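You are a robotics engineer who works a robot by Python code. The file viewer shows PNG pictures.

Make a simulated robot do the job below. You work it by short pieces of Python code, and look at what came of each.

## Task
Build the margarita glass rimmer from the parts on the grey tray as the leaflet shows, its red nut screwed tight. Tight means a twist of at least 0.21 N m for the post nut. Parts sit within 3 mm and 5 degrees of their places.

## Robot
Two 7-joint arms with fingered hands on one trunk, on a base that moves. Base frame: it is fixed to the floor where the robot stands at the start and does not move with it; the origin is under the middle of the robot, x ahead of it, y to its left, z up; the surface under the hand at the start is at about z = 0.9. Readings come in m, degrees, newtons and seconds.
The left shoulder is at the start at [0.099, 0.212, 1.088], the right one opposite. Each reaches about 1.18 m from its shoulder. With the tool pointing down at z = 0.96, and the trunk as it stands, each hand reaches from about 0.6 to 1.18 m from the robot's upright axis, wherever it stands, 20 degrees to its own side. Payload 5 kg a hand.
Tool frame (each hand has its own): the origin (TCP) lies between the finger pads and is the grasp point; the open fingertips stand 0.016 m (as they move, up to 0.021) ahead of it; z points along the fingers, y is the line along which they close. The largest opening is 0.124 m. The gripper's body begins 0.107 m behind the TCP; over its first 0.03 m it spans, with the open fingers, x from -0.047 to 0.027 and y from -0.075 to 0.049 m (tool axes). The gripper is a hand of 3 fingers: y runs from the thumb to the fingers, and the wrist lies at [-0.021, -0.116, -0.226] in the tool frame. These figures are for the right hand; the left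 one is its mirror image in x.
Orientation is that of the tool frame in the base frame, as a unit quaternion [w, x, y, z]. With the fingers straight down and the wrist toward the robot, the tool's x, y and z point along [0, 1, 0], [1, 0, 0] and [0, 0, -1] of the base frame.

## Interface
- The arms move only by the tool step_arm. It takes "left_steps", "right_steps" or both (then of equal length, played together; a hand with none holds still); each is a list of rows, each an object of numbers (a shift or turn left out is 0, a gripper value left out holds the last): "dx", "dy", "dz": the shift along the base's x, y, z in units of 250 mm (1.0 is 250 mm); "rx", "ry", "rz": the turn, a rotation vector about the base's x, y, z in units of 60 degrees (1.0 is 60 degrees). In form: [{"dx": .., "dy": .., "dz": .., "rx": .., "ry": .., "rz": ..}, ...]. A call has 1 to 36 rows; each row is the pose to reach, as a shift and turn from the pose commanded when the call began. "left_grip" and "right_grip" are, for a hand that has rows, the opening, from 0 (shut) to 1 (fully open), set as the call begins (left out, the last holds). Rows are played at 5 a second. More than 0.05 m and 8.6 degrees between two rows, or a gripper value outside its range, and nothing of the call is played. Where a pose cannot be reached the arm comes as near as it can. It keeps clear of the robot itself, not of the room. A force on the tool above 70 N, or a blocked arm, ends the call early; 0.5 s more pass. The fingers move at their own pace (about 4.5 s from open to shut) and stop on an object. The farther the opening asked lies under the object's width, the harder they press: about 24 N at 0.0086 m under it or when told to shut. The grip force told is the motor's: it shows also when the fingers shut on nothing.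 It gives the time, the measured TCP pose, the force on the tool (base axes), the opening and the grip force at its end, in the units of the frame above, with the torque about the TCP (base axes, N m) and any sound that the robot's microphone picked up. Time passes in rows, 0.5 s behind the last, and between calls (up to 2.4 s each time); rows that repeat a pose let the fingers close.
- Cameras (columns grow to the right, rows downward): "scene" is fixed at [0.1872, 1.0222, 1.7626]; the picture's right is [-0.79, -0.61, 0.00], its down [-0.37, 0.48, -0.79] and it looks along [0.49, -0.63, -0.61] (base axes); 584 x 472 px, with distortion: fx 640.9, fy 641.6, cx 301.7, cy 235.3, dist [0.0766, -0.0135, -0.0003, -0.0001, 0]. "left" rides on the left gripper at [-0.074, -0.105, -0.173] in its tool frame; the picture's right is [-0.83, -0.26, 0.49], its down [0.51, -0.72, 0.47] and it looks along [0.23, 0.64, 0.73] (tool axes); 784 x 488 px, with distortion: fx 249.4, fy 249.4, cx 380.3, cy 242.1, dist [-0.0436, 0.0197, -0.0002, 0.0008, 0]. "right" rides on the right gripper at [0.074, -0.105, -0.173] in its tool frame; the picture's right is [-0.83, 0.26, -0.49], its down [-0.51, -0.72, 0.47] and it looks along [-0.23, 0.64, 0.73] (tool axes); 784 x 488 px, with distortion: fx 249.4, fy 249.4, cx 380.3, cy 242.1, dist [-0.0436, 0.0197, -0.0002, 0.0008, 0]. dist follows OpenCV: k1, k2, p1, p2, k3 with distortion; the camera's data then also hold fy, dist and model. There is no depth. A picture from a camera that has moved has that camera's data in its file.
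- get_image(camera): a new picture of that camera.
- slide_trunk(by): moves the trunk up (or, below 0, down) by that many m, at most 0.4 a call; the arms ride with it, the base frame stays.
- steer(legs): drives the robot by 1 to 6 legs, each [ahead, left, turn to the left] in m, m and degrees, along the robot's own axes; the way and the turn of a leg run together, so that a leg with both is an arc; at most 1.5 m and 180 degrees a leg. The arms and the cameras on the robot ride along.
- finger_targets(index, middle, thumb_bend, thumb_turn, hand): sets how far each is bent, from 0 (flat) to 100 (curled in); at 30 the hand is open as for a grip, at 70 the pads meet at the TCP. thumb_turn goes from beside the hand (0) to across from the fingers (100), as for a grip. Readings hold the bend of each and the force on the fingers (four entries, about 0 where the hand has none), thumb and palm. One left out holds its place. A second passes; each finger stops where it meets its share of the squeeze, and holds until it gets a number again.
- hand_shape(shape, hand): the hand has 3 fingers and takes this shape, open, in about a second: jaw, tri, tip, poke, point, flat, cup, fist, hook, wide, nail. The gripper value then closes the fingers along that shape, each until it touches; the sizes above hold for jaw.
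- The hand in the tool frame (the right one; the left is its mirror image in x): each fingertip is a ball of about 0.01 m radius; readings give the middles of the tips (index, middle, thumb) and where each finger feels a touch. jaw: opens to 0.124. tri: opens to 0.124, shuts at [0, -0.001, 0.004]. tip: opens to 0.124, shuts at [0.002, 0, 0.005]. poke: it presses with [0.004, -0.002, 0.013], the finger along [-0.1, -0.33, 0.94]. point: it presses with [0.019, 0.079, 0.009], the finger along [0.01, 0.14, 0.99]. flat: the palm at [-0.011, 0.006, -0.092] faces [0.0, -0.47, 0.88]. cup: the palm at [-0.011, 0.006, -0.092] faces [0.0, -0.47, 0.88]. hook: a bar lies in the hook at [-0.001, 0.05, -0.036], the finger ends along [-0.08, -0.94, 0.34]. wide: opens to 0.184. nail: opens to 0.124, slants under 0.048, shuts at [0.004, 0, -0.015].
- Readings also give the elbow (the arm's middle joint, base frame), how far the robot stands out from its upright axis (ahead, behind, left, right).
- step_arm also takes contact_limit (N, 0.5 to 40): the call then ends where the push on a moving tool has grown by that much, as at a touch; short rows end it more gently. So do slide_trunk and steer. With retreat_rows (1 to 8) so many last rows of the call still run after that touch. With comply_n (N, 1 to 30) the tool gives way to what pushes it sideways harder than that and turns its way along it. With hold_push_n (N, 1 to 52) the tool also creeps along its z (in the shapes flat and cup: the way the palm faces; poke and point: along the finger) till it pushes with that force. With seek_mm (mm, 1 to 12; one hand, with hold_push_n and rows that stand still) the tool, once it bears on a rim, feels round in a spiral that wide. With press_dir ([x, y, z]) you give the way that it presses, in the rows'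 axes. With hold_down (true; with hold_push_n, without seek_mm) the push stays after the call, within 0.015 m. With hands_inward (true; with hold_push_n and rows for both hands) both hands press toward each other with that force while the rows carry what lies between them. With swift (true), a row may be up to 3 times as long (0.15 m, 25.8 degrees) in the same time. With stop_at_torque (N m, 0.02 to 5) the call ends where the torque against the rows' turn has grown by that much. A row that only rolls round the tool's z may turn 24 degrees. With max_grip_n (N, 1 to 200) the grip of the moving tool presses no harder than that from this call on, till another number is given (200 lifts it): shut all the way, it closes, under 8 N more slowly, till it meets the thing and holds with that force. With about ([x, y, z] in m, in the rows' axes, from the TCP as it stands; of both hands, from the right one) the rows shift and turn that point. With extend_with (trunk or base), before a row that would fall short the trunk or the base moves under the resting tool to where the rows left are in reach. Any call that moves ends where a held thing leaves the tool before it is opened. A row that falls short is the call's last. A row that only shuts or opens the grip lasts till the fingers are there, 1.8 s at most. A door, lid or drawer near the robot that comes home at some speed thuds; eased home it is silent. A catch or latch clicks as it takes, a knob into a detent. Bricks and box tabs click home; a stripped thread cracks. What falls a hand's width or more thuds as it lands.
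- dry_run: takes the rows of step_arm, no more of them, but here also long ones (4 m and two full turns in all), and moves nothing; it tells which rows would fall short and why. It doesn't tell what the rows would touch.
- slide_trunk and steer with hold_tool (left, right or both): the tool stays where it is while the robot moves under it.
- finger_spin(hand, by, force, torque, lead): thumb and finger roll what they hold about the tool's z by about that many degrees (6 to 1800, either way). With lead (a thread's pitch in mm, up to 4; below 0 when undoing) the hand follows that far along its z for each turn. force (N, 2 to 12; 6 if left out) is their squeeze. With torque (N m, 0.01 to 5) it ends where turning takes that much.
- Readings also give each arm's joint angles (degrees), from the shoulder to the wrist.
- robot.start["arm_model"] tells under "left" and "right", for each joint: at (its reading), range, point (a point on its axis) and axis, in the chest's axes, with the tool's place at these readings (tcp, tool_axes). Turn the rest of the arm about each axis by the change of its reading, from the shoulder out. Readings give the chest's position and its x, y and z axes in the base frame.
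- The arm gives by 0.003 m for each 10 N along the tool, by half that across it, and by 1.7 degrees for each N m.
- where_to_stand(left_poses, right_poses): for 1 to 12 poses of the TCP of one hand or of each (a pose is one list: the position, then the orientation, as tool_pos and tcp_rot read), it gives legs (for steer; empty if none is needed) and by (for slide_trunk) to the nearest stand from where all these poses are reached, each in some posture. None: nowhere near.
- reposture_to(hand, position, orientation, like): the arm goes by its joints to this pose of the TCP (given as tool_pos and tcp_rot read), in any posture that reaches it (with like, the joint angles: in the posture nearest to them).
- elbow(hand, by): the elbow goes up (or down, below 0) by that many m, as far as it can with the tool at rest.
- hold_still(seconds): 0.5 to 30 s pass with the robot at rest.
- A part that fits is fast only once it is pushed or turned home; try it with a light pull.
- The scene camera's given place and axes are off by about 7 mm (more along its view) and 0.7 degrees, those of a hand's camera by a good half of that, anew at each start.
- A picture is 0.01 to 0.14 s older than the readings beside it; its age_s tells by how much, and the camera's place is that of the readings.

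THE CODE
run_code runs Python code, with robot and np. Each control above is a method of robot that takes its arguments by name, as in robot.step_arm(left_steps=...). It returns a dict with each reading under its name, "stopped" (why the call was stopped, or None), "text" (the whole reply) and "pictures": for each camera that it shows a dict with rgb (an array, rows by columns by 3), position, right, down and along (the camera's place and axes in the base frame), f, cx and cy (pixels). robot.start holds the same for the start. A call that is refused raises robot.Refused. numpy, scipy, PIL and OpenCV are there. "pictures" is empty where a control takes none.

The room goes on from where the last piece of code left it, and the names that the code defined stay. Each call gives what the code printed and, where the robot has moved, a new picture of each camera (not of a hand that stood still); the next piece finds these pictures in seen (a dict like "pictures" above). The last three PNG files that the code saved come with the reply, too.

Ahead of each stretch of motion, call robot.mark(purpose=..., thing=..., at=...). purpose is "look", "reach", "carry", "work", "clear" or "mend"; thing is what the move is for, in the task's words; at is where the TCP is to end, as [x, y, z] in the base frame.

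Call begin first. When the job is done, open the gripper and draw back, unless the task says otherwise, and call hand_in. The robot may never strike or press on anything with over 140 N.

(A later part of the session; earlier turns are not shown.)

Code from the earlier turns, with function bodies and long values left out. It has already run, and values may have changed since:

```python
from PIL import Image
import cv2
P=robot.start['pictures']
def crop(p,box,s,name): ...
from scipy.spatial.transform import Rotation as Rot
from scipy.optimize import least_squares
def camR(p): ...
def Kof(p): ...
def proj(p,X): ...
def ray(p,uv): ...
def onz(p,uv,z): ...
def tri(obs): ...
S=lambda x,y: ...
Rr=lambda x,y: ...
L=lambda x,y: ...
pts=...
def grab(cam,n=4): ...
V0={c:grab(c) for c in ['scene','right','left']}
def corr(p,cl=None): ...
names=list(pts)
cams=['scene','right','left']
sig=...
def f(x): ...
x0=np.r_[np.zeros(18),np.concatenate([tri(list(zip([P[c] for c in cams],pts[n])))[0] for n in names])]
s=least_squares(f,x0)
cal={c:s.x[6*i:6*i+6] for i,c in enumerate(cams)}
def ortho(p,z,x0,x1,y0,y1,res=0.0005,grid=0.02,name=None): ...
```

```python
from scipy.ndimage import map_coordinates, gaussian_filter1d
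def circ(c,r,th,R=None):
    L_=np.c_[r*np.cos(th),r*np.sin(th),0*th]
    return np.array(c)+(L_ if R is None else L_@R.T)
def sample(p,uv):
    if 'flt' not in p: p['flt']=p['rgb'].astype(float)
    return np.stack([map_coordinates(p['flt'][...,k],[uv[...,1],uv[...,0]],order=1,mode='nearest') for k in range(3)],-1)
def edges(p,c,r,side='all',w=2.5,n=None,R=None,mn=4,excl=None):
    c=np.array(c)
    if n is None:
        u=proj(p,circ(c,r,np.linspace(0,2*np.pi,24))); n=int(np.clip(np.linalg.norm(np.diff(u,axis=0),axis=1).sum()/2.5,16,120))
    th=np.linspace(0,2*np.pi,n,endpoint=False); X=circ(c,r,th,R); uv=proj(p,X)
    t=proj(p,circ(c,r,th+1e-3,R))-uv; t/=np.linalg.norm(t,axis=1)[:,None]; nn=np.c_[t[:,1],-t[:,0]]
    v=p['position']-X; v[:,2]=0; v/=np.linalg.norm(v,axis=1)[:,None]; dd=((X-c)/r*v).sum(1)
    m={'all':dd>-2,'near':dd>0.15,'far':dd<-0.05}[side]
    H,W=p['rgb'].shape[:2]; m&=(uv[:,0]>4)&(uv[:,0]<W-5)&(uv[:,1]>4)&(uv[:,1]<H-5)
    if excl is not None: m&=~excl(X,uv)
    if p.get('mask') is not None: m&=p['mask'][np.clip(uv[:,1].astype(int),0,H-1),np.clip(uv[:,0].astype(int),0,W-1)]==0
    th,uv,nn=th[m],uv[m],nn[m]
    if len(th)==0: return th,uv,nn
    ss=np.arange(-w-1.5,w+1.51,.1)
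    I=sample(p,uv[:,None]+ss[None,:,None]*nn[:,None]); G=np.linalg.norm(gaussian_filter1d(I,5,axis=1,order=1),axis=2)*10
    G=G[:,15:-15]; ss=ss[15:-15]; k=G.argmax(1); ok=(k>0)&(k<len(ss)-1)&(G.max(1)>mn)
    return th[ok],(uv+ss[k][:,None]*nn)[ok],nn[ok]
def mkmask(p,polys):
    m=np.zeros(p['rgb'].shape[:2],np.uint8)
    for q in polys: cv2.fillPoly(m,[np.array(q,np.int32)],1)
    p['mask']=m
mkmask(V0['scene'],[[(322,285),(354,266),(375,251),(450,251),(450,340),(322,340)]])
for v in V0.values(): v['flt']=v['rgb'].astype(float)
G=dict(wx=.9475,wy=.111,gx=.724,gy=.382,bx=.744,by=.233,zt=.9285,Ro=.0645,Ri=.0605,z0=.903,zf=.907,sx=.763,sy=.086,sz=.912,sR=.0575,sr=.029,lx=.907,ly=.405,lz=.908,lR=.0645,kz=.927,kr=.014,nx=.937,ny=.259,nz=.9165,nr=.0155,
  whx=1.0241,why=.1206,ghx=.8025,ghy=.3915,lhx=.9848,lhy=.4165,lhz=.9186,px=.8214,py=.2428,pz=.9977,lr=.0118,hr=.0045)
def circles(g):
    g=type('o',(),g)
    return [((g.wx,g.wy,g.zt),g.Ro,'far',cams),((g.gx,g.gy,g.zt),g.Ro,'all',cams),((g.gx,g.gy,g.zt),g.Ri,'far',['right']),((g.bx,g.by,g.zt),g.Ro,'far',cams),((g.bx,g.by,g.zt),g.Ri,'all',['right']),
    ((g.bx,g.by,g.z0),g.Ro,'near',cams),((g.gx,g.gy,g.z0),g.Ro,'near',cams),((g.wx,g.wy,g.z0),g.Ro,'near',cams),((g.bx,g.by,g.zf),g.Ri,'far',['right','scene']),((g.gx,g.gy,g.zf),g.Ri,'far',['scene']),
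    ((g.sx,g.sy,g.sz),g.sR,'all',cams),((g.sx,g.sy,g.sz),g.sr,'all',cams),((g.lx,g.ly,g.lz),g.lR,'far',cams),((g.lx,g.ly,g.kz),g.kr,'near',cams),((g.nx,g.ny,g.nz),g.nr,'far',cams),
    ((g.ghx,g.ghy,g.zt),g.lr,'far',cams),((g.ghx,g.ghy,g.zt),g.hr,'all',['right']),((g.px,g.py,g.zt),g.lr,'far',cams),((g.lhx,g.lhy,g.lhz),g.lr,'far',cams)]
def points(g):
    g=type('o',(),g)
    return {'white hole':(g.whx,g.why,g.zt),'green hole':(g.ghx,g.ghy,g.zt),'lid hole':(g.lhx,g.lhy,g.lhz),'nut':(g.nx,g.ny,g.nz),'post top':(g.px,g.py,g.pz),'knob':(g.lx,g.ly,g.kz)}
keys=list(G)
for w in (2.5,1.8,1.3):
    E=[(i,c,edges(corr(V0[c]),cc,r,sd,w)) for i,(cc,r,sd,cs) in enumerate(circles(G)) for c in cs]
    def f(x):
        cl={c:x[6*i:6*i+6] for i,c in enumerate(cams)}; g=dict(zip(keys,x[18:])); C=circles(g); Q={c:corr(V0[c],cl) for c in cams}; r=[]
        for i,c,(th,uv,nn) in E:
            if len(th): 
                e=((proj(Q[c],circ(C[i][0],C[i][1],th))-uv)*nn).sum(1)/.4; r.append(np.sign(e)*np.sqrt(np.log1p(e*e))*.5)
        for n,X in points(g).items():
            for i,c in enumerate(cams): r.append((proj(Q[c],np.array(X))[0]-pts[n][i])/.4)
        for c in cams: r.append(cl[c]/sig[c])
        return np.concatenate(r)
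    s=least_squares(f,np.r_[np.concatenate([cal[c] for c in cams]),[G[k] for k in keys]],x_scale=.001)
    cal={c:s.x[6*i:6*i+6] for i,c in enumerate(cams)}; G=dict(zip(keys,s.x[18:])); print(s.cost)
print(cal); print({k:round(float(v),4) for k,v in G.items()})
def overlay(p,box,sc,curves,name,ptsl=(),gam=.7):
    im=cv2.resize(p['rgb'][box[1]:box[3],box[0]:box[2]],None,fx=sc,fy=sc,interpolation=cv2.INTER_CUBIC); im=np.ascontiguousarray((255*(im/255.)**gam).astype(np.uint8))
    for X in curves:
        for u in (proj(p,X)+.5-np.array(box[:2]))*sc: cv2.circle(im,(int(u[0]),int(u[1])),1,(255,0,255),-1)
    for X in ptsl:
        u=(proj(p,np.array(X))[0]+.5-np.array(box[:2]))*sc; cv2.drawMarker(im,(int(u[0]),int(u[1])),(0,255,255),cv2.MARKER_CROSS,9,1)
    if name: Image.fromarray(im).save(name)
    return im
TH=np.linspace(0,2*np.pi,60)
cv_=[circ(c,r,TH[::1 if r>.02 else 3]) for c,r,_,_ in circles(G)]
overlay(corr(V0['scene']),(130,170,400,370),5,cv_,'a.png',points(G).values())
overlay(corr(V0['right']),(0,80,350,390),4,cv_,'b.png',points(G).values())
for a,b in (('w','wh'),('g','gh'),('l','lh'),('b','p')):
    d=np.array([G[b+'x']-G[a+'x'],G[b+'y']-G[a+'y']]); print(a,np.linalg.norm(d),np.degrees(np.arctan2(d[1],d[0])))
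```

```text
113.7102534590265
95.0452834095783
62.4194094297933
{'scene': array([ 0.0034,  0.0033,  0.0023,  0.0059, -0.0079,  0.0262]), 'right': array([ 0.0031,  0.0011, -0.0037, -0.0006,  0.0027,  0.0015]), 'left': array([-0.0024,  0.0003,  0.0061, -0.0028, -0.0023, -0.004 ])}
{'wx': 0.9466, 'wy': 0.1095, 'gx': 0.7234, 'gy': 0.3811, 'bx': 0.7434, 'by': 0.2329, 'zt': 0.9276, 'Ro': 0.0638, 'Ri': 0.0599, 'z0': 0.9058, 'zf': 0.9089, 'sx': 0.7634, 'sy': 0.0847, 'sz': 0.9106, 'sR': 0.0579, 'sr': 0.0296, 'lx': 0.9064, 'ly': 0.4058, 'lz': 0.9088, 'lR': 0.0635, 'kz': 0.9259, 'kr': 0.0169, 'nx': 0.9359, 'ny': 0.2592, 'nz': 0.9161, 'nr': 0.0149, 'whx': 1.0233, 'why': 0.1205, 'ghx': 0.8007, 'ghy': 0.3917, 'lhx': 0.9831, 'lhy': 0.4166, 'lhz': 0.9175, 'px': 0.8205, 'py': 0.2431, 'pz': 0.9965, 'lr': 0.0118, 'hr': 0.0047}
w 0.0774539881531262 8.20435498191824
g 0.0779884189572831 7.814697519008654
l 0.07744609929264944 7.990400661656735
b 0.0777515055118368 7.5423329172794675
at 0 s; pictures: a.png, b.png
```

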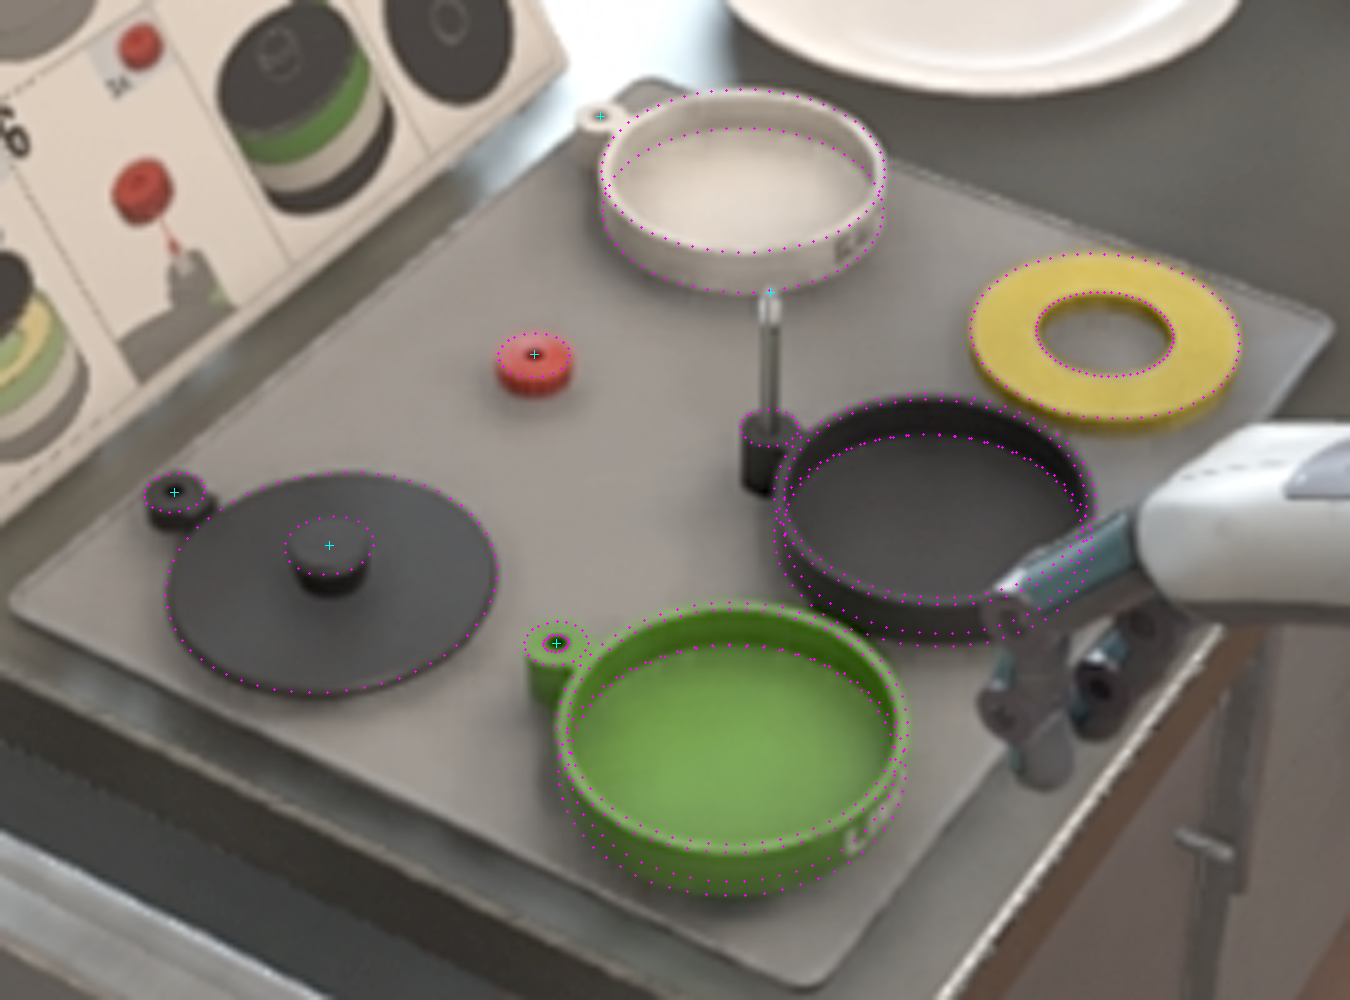

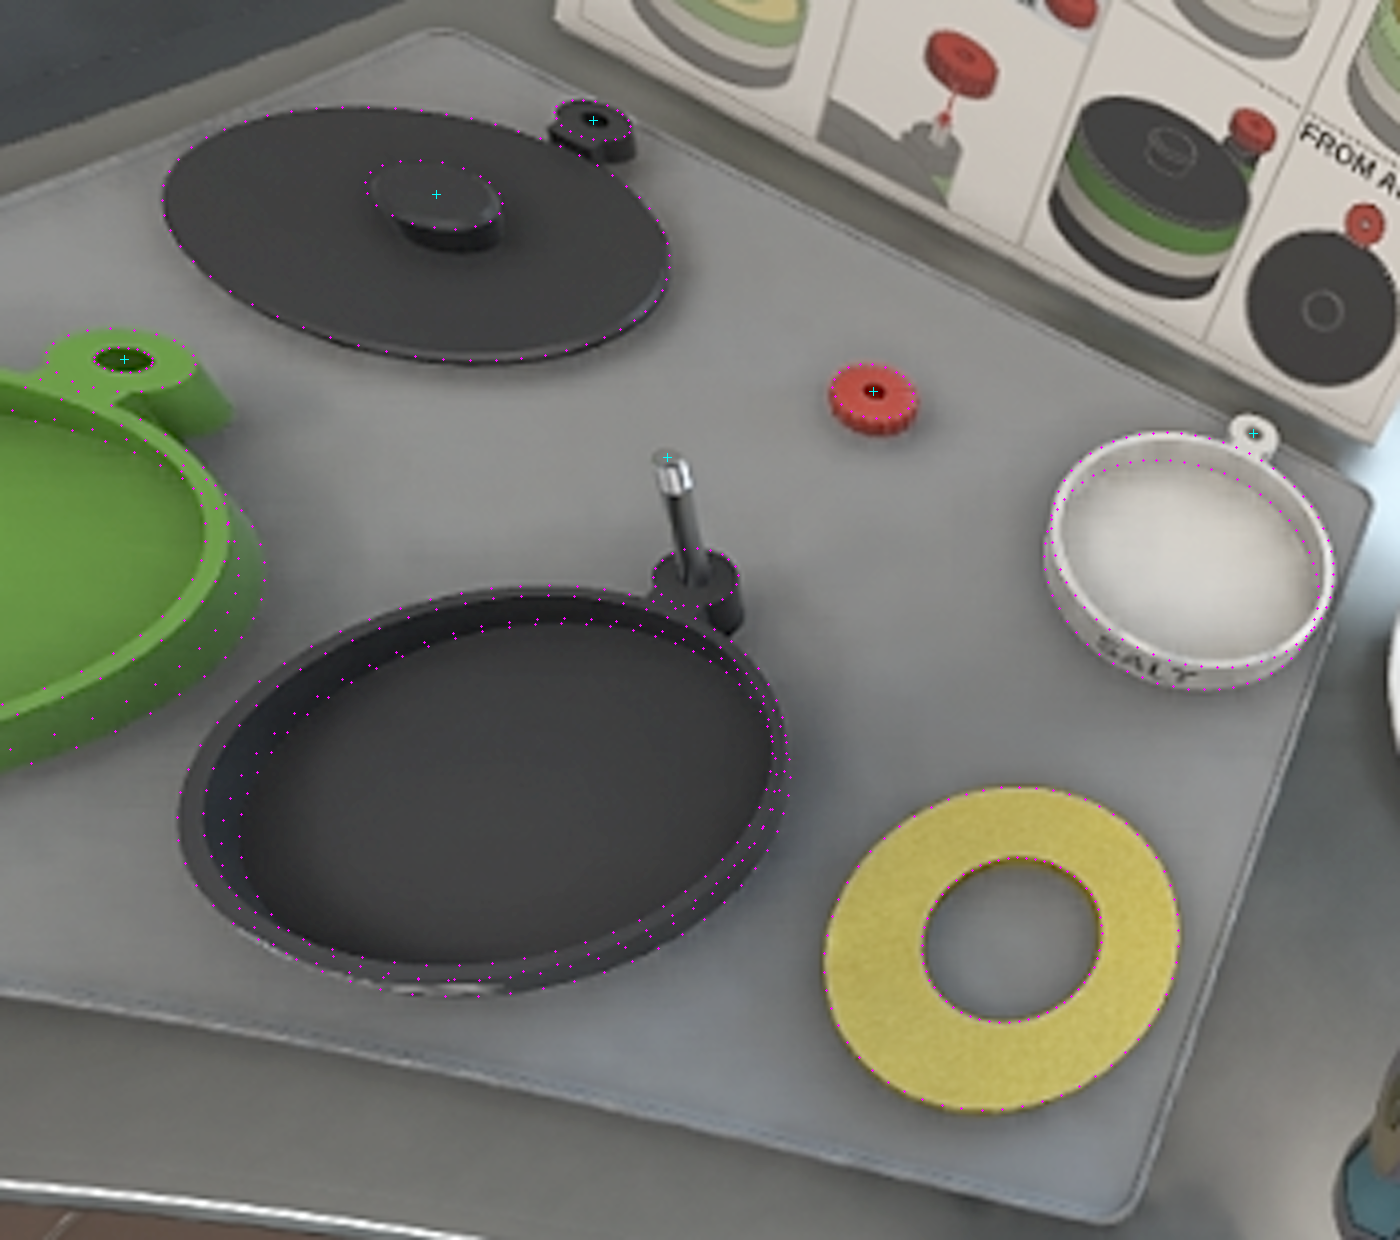

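```python
crop(V0['scene'],(0,0,584,472),2.4,'a.png'); crop(V0['right'],(300,0,784,488),2.6,'b.png')
sc=corr(V0['scene']); rc=corr(V0['right'])
for z in (1.2,1.25,1.3,1.35,1.4):
    print(z,onz(sc,[(68,66),(165,2),(68,84),(200,10)],z)[:,:2].ravel(), onz(rc,[(545,0),(730,200)],z)[:,:2].ravel())
print('leaflet top right',tri([(sc,np.array([186,65.5])),(rc,np.array([413,59]))]))
print('leaflet bottom right',tri([(sc,np.array([243,183])),(rc,np.array([343,191]))]))
def q2R(q): return Rot.from_quat([q[1],q[2],q[3],q[0]])
def R2q(R): q=R.as_quat(); return [float(q[3]),float(q[0]),float(q[1]),float(q[2])]
R0=Rot.from_matrix(np.array([[0,1,0],[1,0,0],[0,0,-1.]]))
def Ry(yaw): return Rot.from_euler('z',yaw,degrees=True)*R0
cmd={h:(np.array(robot.start[h+'_tool_pos']),q2R(robot.start[h+'_tcp_rot'])) for h in('left','right')}
def row(h,p,R):
    d=(np.array(p)-cmd[h][0])/.25; r=(R*cmd[h][1].inv()).as_rotvec(degrees=True)/60
    return dict(zip(['dx','dy','dz','rx','ry','rz'],map(float,np.r_[d,r])))
def dry(**kw):
    r=robot.dry_run(**{h+'_steps':[row(h,*w) for w in ws] for h,ws in kw.items()}); print(r['text']); return r
for yaw in (55,75,97):
    print(yaw); r=dry(right=[((.9466,.1095,1.0),Ry(yaw)),((.9466,.1095,.92),Ry(yaw)),((.9466,.1095,1.03),Ry(yaw)),((.7434,.2329,1.03),Ry(yaw)),((.7434,.2329,.94),Ry(yaw))])
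print(r.keys())
for yaw in (-40,-60,-82):
    print(yaw); r=dry(left=[((.7234,.381,1.0),Ry(yaw)),((.7234,.381,.92),Ry(yaw)),((.7234,.381,1.03),Ry(yaw)),((.7434,.2329,1.03),Ry(yaw)),((.7434,.2329,.94),Ry(yaw)),((.906,.405,.92),Ry(yaw))])
```

```text
1.2 [ 1.3405  0.3135  1.4941 -0.0905  1.2699  0.365   1.3884 -0.1106] [-2.0203  0.5642 -2.6207  3.8593]
1.25 [ 1.2371  0.3767  1.3769  0.0089  1.1728  0.4237  1.2806 -0.0094] [-0.8154  0.3405 -1.1458  2.1536]
1.3 [1.1336 0.44   1.2596 0.1083 1.0756 0.4823 1.1729 0.0919] [0.3895 0.1168 0.3292 0.448 ]
1.35 [1.0301 0.5033 1.1424 0.2078 0.9784 0.541  1.0651 0.1931] [ 1.5945 -0.107   1.8041 -1.2577]
1.4 [0.9266 0.5666 1.0252 0.3072 0.8812 0.5996 0.9573 0.2943] [ 2.7994 -0.3307  3.2791 -2.9634]
leaflet top right (array([1.2386, 0.0858, 1.1602]), [array([-0., -0.]), array([-0.,  0.])])
leaflet bottom right (array([1.0948, 0.0663, 0.8972]), [array([-0.1, -0.1]), array([-0.1,  0.1])])
55
every row is in reach
right fingertips at the last pose, as now bent (base frame): [[0.776, 0.296, 0.935], [0.797, 0.283, 0.934], [0.702, 0.174, 0.937]]
75
every row is in reach
right fingertips at the last pose, as now bent (base frame): [[0.753, 0.304, 0.935], [0.777, 0.298, 0.934], [0.724, 0.163, 0.937]]
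97
every row is in reach
right fingertips at the last pose, as now bent (base frame): [[0.725, 0.302, 0.935], [0.75, 0.306, 0.934], [0.752, 0.161, 0.937]]
dict_keys(['stopped', 'text', 'every row is in reach', 'right fingertips at the last pose, as now bent (base frame)', 'pictures'])
-40
every row is in reach
left fingertips at the last pose, as now bent (base frame): [[0.955, 0.353, 0.916], [0.971, 0.372, 0.915], [0.851, 0.452, 0.918]]
-60
every row is in reach
left fingertips at the last pose, as now bent (base frame): [[0.934, 0.34, 0.916], [0.956, 0.352, 0.915], [0.87, 0.468, 0.918]]
-82
every row is in reach
left fingertips at the last pose, as now bent (base frame): [[0.907, 0.334, 0.916], [0.932, 0.337, 0.915], [0.896, 0.477, 0.918]]
at 0 s; pictures: scene, a.png, b.png
```

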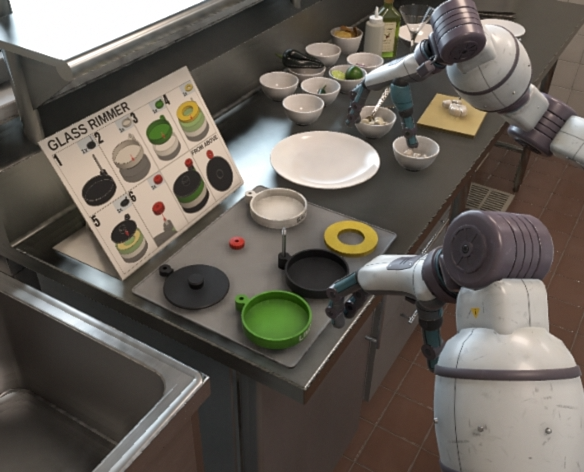

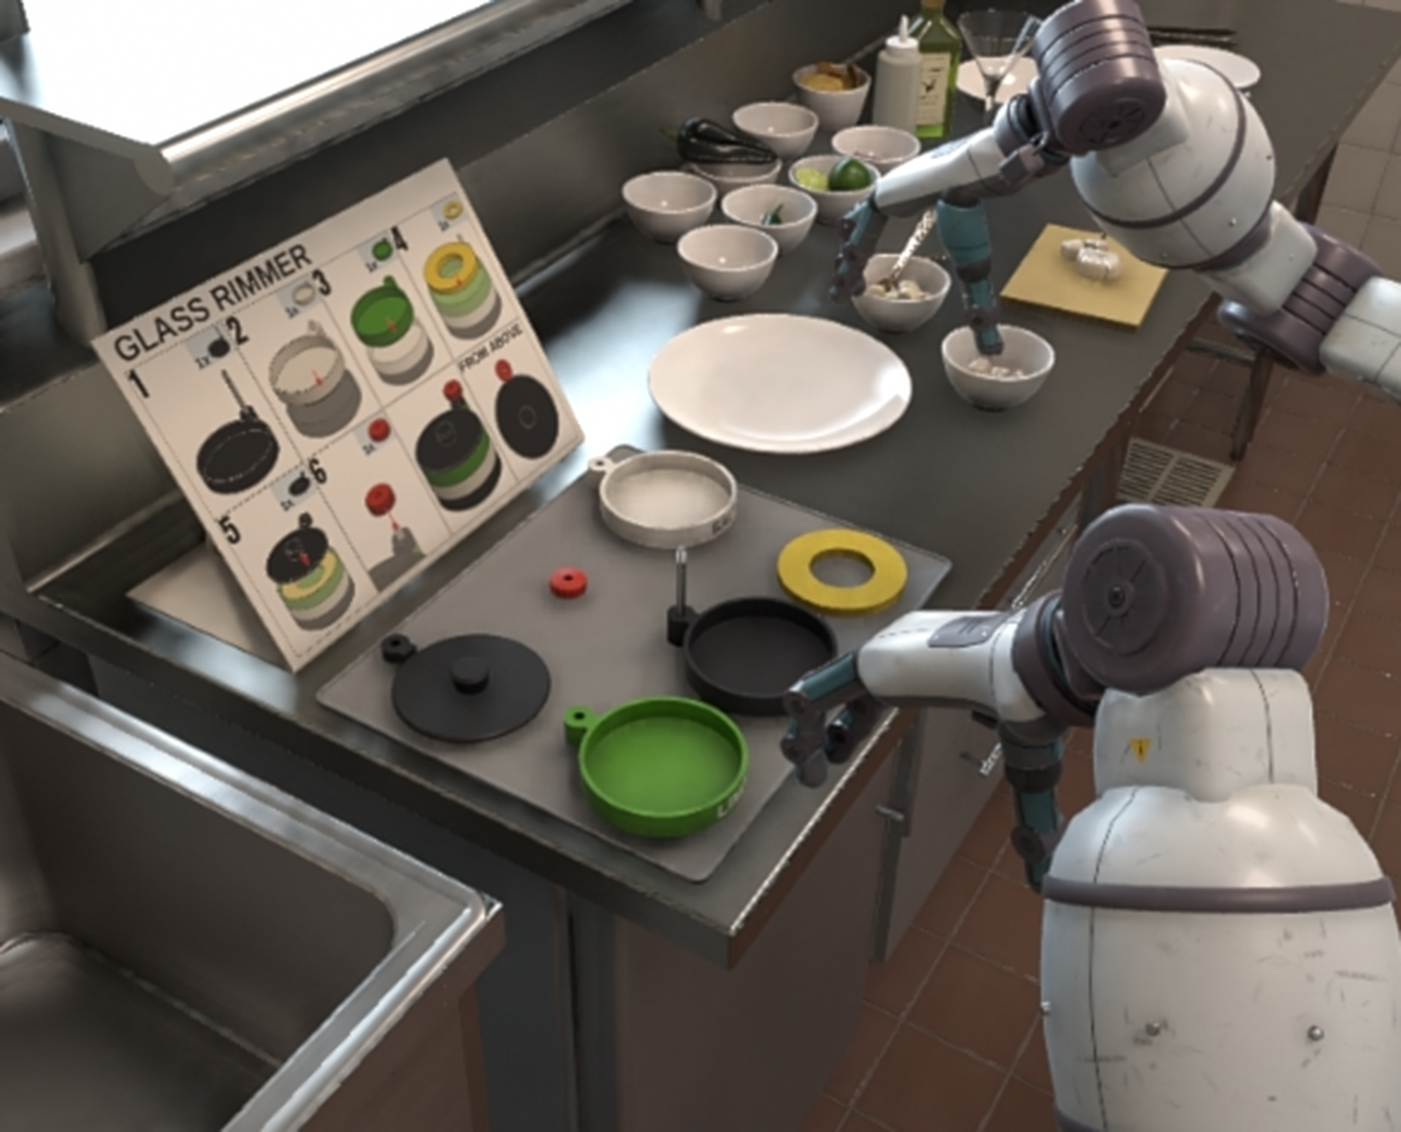

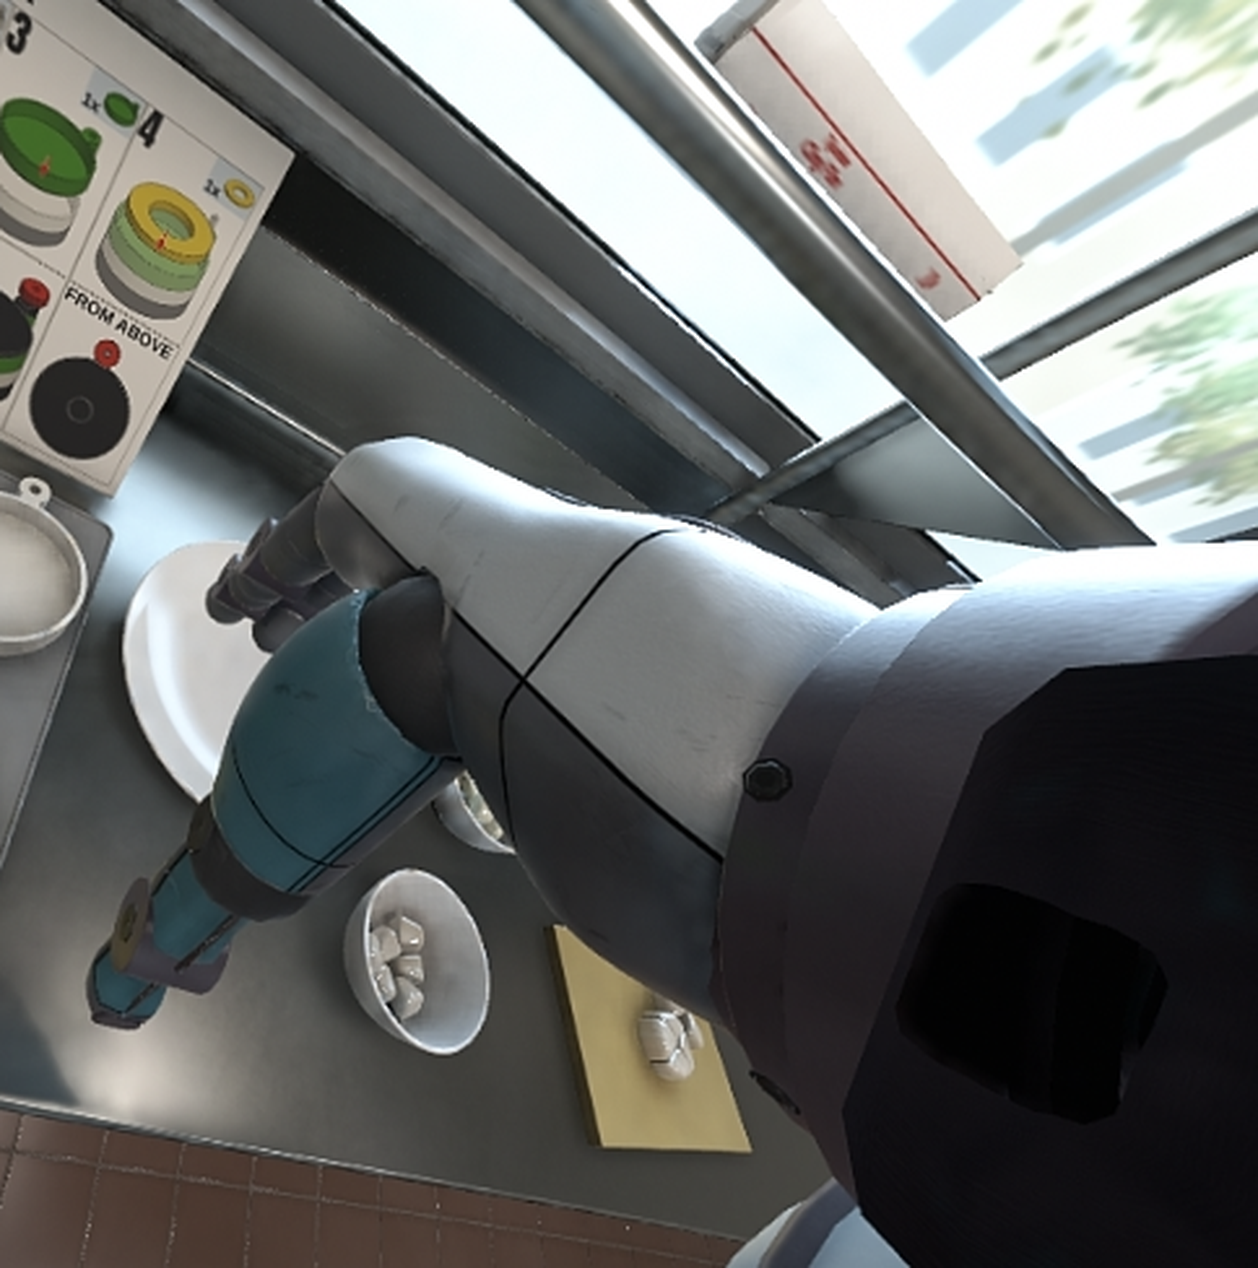

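```python
from scipy.spatial.transform import Slerp
from scipy.interpolate import PchipInterpolator
last=robot.start
def path(h,wps,vmax=.04,wmax=7.5,n=None,nmin=2):
    ps=np.array([cmd[h][0]]+[w[0] for w in wps],float); Rs=Rot.concatenate([cmd[h][1]]+[w[1] for w in wps])
    seg=np.maximum(np.maximum(np.linalg.norm(np.diff(ps,axis=0),axis=1)/vmax,np.degrees((Rs[1:]*Rs[:-1].inv()).magnitude())/wmax),1e-3)
    s=np.r_[0,np.cumsum(seg)]; pi=PchipInterpolator(s,ps); sl=Slerp(s,Rs)
    N=n or max(nmin,int(np.ceil(s[-1]+1.5)))
    while True:
        v=np.minimum(1,np.minimum(np.arange(1,N+1),np.arange(N,0,-1))/2.5); u=np.minimum(np.cumsum(v)/v.sum()*s[-1],s[-1])
        P_=pi(np.r_[0,u]); R_=sl(np.r_[0,u])
        if n or (np.linalg.norm(np.diff(P_,axis=0),axis=1).max()<.049 and np.degrees((R_[1:]*R_[:-1].inv()).magnitude()).max()<8.4): break
        N+=1
    return [(P_[i],R_[i]) for i in range(1,N+1)]
def pose(h,r=None): r=r or last; return np.array(r[h+'_tool_pos']),q2R(r[h+'_tcp_rot'])
def show(r,hs):
    print('t',r['t'],'stopped:',r['stopped'],{k:v for k,v in r.items() if k not in robot.start})
    for h in hs:
        p,R=pose(h,r); print(' ',h,p,'rot',(R*R0.inv()).as_euler('zyx',degrees=True).round(2),'F',r[h+'_wrist_force'],'T',r[h+'_ft_torque'],'gap',r[h+'_finger_gap'],'grip',r[h+'_grasp_force'])
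        print('    ff',r[h+'_finger forces'],'tips',r[h+'_fingertips'],'bend',r[h+'_bend'],'elbow',r[h+'_elbow'],'q',r[h+'_joint angles'])
def play(rows,**kw):
    global last
    r=robot.step_arm(**{h+'_steps':[row(h,*w) for w in ws] for h,ws in rows.items()},**kw); last=r
    for h,ws in rows.items():
        cmd[h]=(np.array(ws[-1][0],float),ws[-1][1]) if not(r['stopped'] or 'hold_push_n' in kw or 'comply_n' in kw) else pose(h,r)
    show(r,rows); return r
def go(h,wps,vmax=.04,wmax=7.5,hold=0,**kw):
    ws=path(h,wps,vmax,wmax); return play({h:ws+[ws[-1]]*hold},**kw)
def mark(p,t,at): robot.mark(purpose=p,thing=t,at=[float(a) for a in at])
def views(cs=cams,n=4):
    V={c:grab(c,n) for c in cs}
    for v in V.values(): v['flt']=v['rgb'].astype(float); v['reading']={k:x for k,x in last.items() if k not in('pictures','text')}
    return V
Rw=Ry(60); pw=np.array([G['wx'],G['wy'],0])-Rw.apply([-.002,0,0])
mark('reach','white SALT dish',pw+[0,0,.92])
last=robot.hand_shape(shape='wide',hand='right'); show(last,['right'])
r=go('right',[(pw+[0,0,.985],Rw)],right_grip=.82)
print(r['text'])
V1=views()
```

```text
t 0.9 stopped: None {}
  right [ 0.7669 -0.0047  1.1347] rot [ 0.  0. -0.] F [0.5, 0.3, 0.0] T [-0.01, 0.03, -0.02] gap 0.1828 grip 0.1
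    ff [0.0, 0.0, 0.1, 0.1, 0.1, 0.1] tips [[0.0093, 0.1001, -0.018], [-0.0162, 0.099, -0.0173], [-0.0004, -0.1019, -0.0173]] bend [15.0, 17.0, 0.0, 100.0] elbow [0.5548, -0.3516, 1.0793] q [121.9, 20.6, -49.2, 100.7, 52.9, -115.2, 57.3]
t 3.4 stopped: None {"right joints allow a turn about the tool's z of": [140.0, -40.0]}
  right [0.9446 0.1101 0.9853] rot [59.98  0.22  0.06] F [0.6, -0.4, -0.3] T [-0.03, 0.0, 0.01] gap 0.151 grip 0.1
    ff [0.0, 0.0, 0.0, 0.0, 0.0, 0.0] tips [[0.0094, 0.0844, -0.0037], [-0.0164, 0.0855, -0.0044], [-0.0002, -0.0863, -0.0058]] bend [25.0, 24.0, 0.0, 100.0] elbow [0.5752, -0.2463, 1.0471] q [118.9, 7.8, -54.6, 57.0, 75.0, -78.5, -17.4]
t: 3.4
left_tool_pos: [0.4515, 0.4634, 1.1223]
left_tcp_rot: [0.001, 0.708, 0.707, 0.0]
left_wrist_force: [-0.4, -0.1, -0.1]
left_ft_torque: [-0.03, 0.02, 0.04]
left_finger_gap: 0.1237
left_grasp_force: 0.0
left_shape: jaw
left_bend: [30.0, 30.0, 30.0, 97.0]
left_finger forces: [0.1, 0.1, 0.0, 0.0, 0.0, 0.0]
left_fingertips: [[-0.0088, 0.0712, 0.0046], [0.0159, 0.0711, 0.0044], [-0.0002, -0.0725, 0.0019]]
left_joint angles: [31.9, 78.8, 56.3, 131.3, 93.2, -106.4, 33.2]
left_elbow: [0.1149, 0.6876, 1.0218]
right_tool_pos: [0.9446, 0.1101, 0.9853]
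right_tcp_rot: [-0.002, 0.259, 0.966, 0.0]
right_wrist_force: [0.6, -0.4, -0.3]
right_ft_torque: [-0.03, 0.0, 0.01]
right_finger_gap: 0.151
right_grasp_force: 0.1
right_shape: wide
right_bend: [25.0, 24.0, 0.0, 100.0]
right_finger forces: [0.0, 0.0, 0.0, 0.0, 0.0, 0.0]
right_fingertips: [[0.0094, 0.0844, -0.0037], [-0.0164, 0.0855, -0.0044], [-0.0002, -0.0863, -0.0058]]
right_joint angles: [118.9, 7.8, -54.6, 57.0, 75.0, -78.5, -17.4]
right_elbow: [0.5752, -0.2463, 1.0471]
right joints allow a turn about the tool's z of: [140.0, -40.0]
trunk travel left (down, up): [-0.277, 0.287]
robot x, y, heading: [-0.0012, -0.0033, -0.1]
stands out: [1.021, 0.297, 0.771, 0.345]
chest position: [0.0826, -0.0007, 1.0977]
chest axes: [[0.8078, -0.0001, -0.5895], [0.0001, 1.0, -0.0001], [0.5895, 0.0001, 0.8078]]
at 3 s; pictures: scene, right
```

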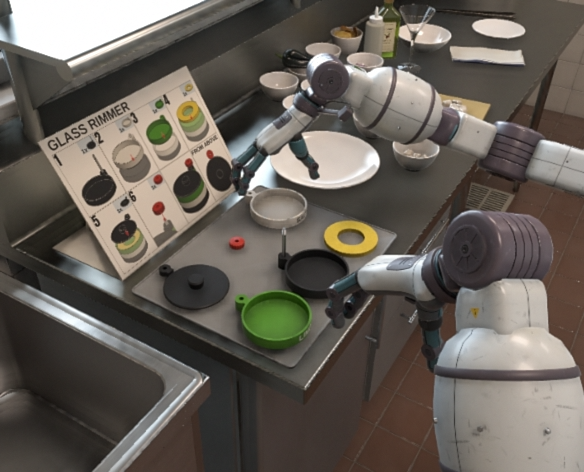

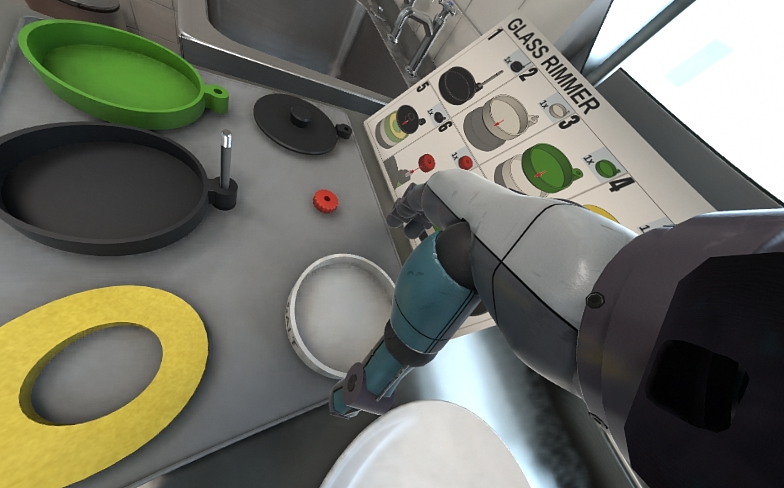

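```python
HM={'right':[[(325,420),(328,380),(385,325),(392,270),(412,240),(383,228),(395,195),(430,165),(784,205),(784,488),(400,488)]],
    'left':[[(432,410),(425,360),(380,310),(362,258),(392,245),(360,195),(320,162),(0,222),(0,488),(380,488)]]}
mkmask(V1['right'],HM['right'])
overlay(corr(V1['right']),(0,0,440,488),3,cv_,'a.png',points(G).values())
overlay(corr(V1['right']),(190,75,370,225),8,[],'b.png',points(G).values())
```

```text
at 3 s; pictures: a.png, b.png
```

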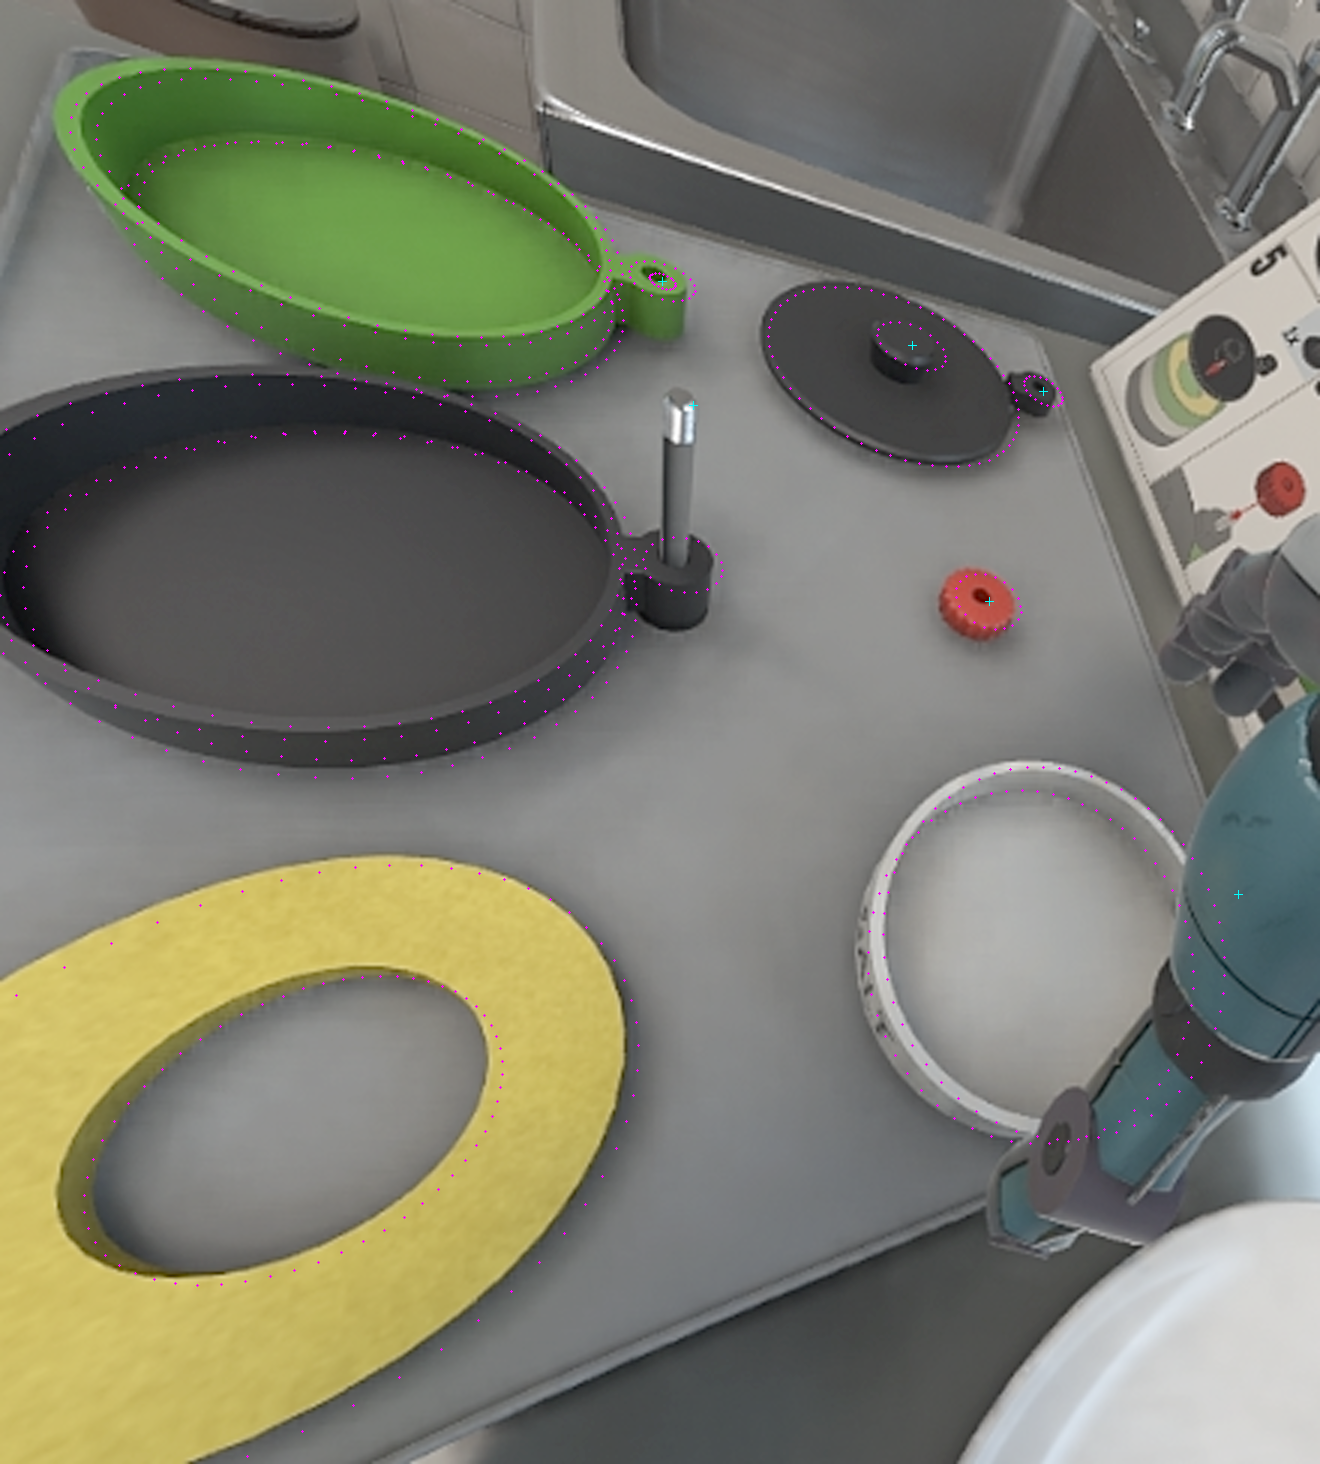

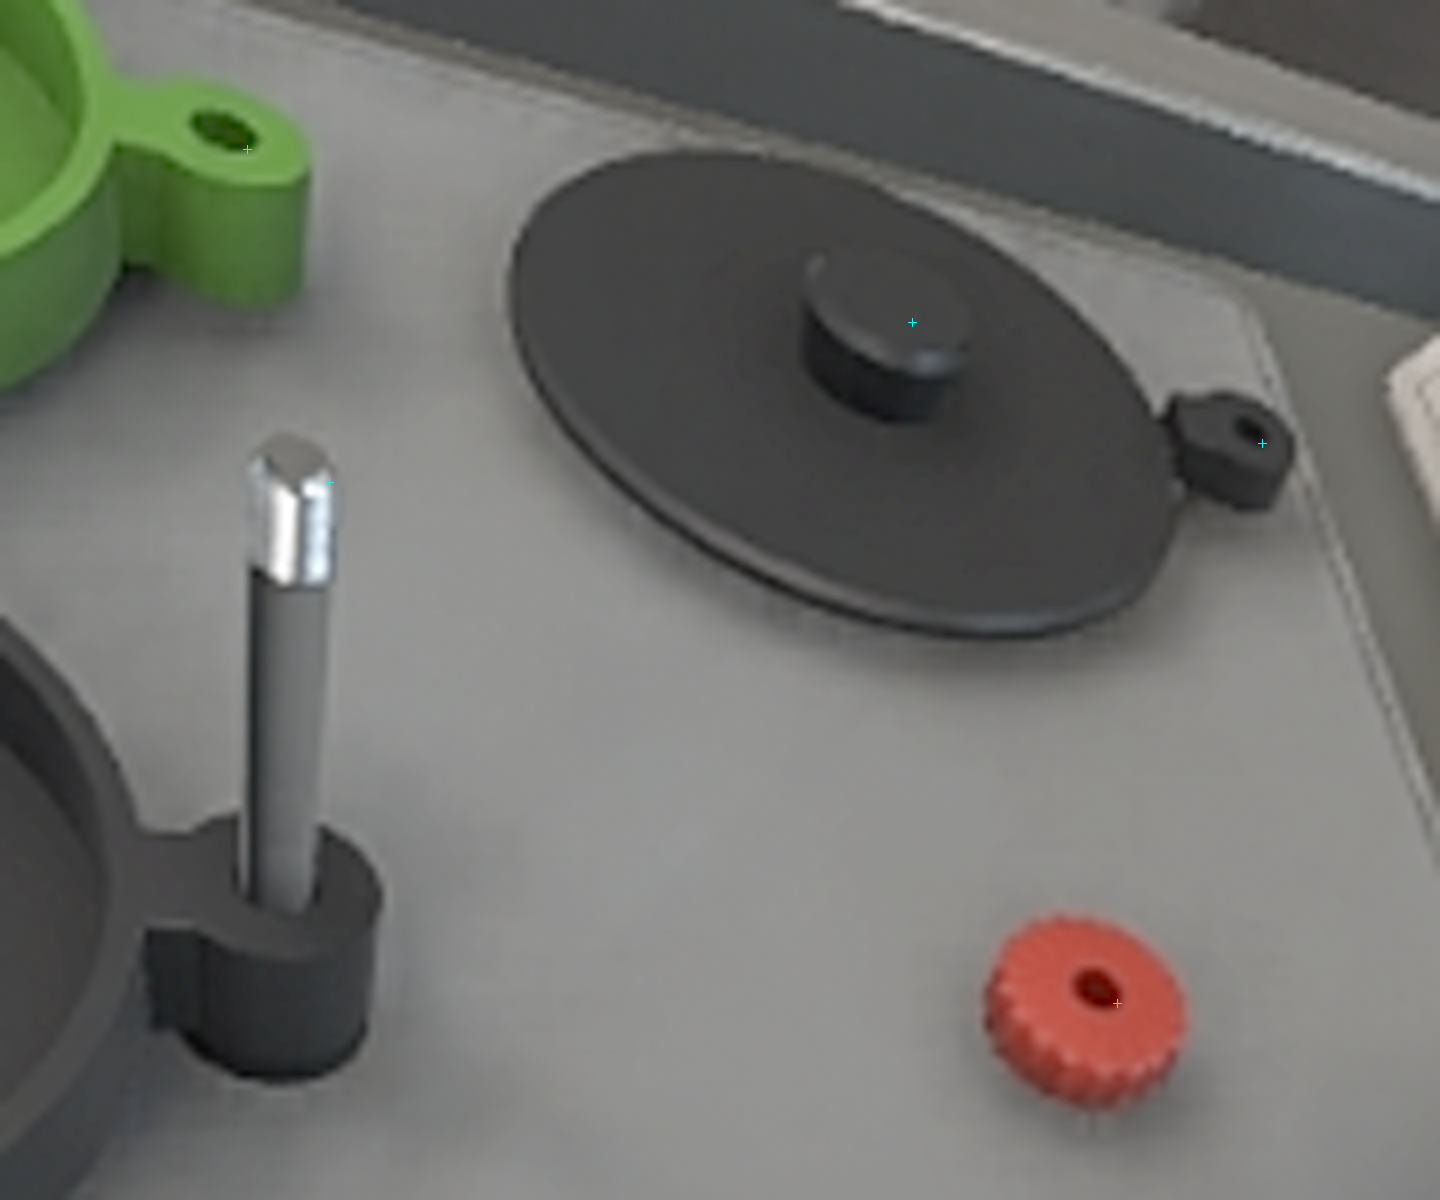

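```python
for i,c in enumerate(cams): V0[c]['pts']={n:pts[n][i] for n in points(G) if n!='knob'}; V0[c]['objs']='wgbsln'
Z=lambda box,sc:(lambda x,y:np.array([box[0]+x/sc-.5,box[1]+y/sc-.5]))
z=Z((190,75),8)
V1['right']['pts']={'green hole':z(224,131),'lid hole':z(1247,429),'nut':z(1097,988),'post top':z(294,456)}; V1['right']['objs']='wgbsln'
VS=[V0[c] for c in cams]+[V1['right']]
for v in VS: v['d']=np.zeros(6)
def cc(v,cl=None,d=None):
    c=(cl or cal)[v['cam']]+(v.get('d',0) if d is None else d); return corr(v,{v['cam']:c})
G.update(ztray=.9035,sz0=.9035)
def circles(g):
    g=type('o',(),g); R_=['right']
    return [('w',(g.wx,g.wy,g.zt),g.Ro,'far',cams),('g',(g.gx,g.gy,g.zt),g.Ro,'all',cams),('g',(g.gx,g.gy,g.zt),g.Ri,'far',R_),('b',(g.bx,g.by,g.zt),g.Ro,'far',cams),('b',(g.bx,g.by,g.zt),g.Ri,'all',R_),
    ('b',(g.bx,g.by,g.z0),g.Ro,'near',cams),('g',(g.gx,g.gy,g.z0),g.Ro,'near',cams),('w',(g.wx,g.wy,g.z0),g.Ro,'near',cams),('b',(g.bx,g.by,g.zf),g.Ri,'far',['right','scene']),('g',(g.gx,g.gy,g.zf),g.Ri,'far',['scene','right']),
    ('s',(g.sx,g.sy,g.sz),g.sR,'all',cams),('s',(g.sx,g.sy,g.sz),g.sr,'all',cams),('s',(g.sx,g.sy,g.sz0),g.sr,'far',R_),('l',(g.lx,g.ly,g.lz),g.lR,'far',cams),('l',(g.lx,g.ly,g.kz),g.kr,'near',cams),('l',(g.lx,g.ly,g.lz),g.kr,'near',cams),
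    ('g',(g.ghx,g.ghy,g.zt),g.lr,'far',cams),('g',(g.ghx,g.ghy,g.zt),g.hr,'all',R_),('b',(g.px,g.py,g.zt),g.lr,'far',cams),('b',(g.px,g.py,g.ztray),g.lr,'near',R_),('l',(g.lhx,g.lhy,g.lhz),g.lr,'far',cams)]
def rob(e,s=.4): e=e/s; return np.sign(e)*np.sqrt(np.log1p(e*e))
def BA(VS,ws):
    global G,cal
    keys=list(G); nk=len(keys); g0=np.array([G[k] for k in keys])
    for w in ws:
        E=[[(i,edges(cc(v),c_,r,sd,w)) for i,(o,c_,r,sd,cs) in enumerate(circles(G)) if v['cam'] in cs and o in v['objs'] and not(w<1.6 and w is ws[0] and v is VS[-1])] for v in VS]
        def f(x):
            cl={c:x[6*i:6*i+6] for i,c in enumerate(cams)}; g=dict(zip(keys,x[18:18+nk])); D=x[18+nk:].reshape(-1,6); C=circles(g); PT=points(g); r=[(x[18:18+nk]-g0)/.02]
            for v,d,Ev in zip(VS,D,E):
                q=cc(v,cl,d); Ev=[e for e in Ev if len(e[1][0])]
                if Ev:
                    X=np.concatenate([circ(C[i][1],C[i][2],e[0]) for i,e in Ev]); uv=np.concatenate([e[1] for i,e in Ev]); nn=np.concatenate([e[2] for i,e in Ev])
                    r.append(rob(((proj(q,X)-uv)*nn).sum(1))*.5)
                for n,u in v['pts'].items(): r.append((proj(q,np.array(PT[n]))[0]-u)/.35)
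                r.append(d/(np.array([.0003]*3+[.001]*3) if v['cam']!='scene' else 1e-5))
            for c in cams: r.append(cl[c]/sig[c])
            return np.concatenate(r)
        s=least_squares(f,np.r_[np.concatenate([cal[c] for c in cams]),[G[k] for k in keys],np.concatenate([v['d'] for v in VS])],x_scale=.001,max_nfev=25)
        cal={c:s.x[6*i:6*i+6] for i,c in enumerate(cams)}; G=dict(zip(keys,s.x[18:18+nk])); print(s.cost)
        for v,d in zip(VS,s.x[18+nk:].reshape(-1,6)): v['d']=d
    sd=np.sqrt(np.diag(np.linalg.inv(s.jac.T@s.jac)))
    print(cal); print([v['d'] for v in VS]); print({k:round(float(v),4) for k,v in G.items()}); print('sd',{k:round(float(sd[18+keys.index(k)]),4) for k in('px','py','pz','zt','wx','wy')})
    for a,b in (('w','wh'),('g','gh'),('l','lh'),('b','p')):
        d=np.array([G[b+'x']-G[a+'x'],G[b+'y']-G[a+'y']]); print(a,np.linalg.norm(d).round(4),np.degrees(np.arctan2(d[1],d[0])).round(2))
sig['scene'][3:]=.012; sig['left'][3:]=.007; sig['right'][3:]=.007; sig['left'][:3]=sig['right'][:3]=.004
BA(VS,[1.5,2.5,1.8,1.3])
cv_=[circ(c,r,TH[::1 if r>.02 else 3]) for _,c,r,_,_ in circles(G)]
_=overlay(cc(V1['right']),(0,0,440,488),3,cv_,'a.png',points(G).values())
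```

```text
66.55615276114123
167.7462404390435
116.41760391661415
82.57846262448477
{'scene': array([ 0.004 ,  0.0038,  0.0021,  0.0057, -0.0103,  0.0265]), 'right': array([ 0.0041,  0.0037, -0.0058,  0.0005,  0.0046,  0.001 ]), 'left': array([-0.002 ,  0.0019,  0.0037, -0.0034, -0.0044, -0.0046])}
[array([ 0.,  0.,  0.,  0., -0.,  0.]), array([-0.    ,  0.    , -0.    ,  0.0002, -0.    ,  0.    ]), array([-0.    ,  0.    ,  0.    , -0.0001, -0.0001, -0.0001]), array([ 0.    ,  0.    , -0.    , -0.0002,  0.0001, -0.    ])]
{'wx': 0.9422, 'wy': 0.1082, 'gx': 0.7198, 'gy': 0.3799, 'bx': 0.7396, 'by': 0.2317, 'zt': 0.9286, 'Ro': 0.0637, 'Ri': 0.0599, 'z0': 0.9068, 'zf': 0.9097, 'sx': 0.7595, 'sy': 0.0835, 'sz': 0.9116, 'sR': 0.0578, 'sr': 0.0298, 'lx': 0.9023, 'ly': 0.4045, 'lz': 0.9101, 'lR': 0.0633, 'kz': 0.9224, 'kr': 0.0126, 'nx': 0.9318, 'ny': 0.2577, 'nz': 0.917, 'nr': 0.0149, 'whx': 1.0188, 'why': 0.1192, 'ghx': 0.7968, 'ghy': 0.3904, 'lhx': 0.9789, 'lhy': 0.4151, 'lhz': 0.9183, 'px': 0.8167, 'py': 0.2418, 'pz': 0.9973, 'lr': 0.0119, 'hr': 0.0046, 'ztray': 0.9011, 'sz0': 0.9116}
sd {'px': 0.0007, 'py': 0.0007, 'pz': 0.0025, 'zt': 0.0026, 'wx': 0.001, 'wy': 0.001}
w 0.0774 8.17
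g 0.0777 7.77
l 0.0773 7.86
b 0.0778 7.48
at 3 s; pictures: a.png
```

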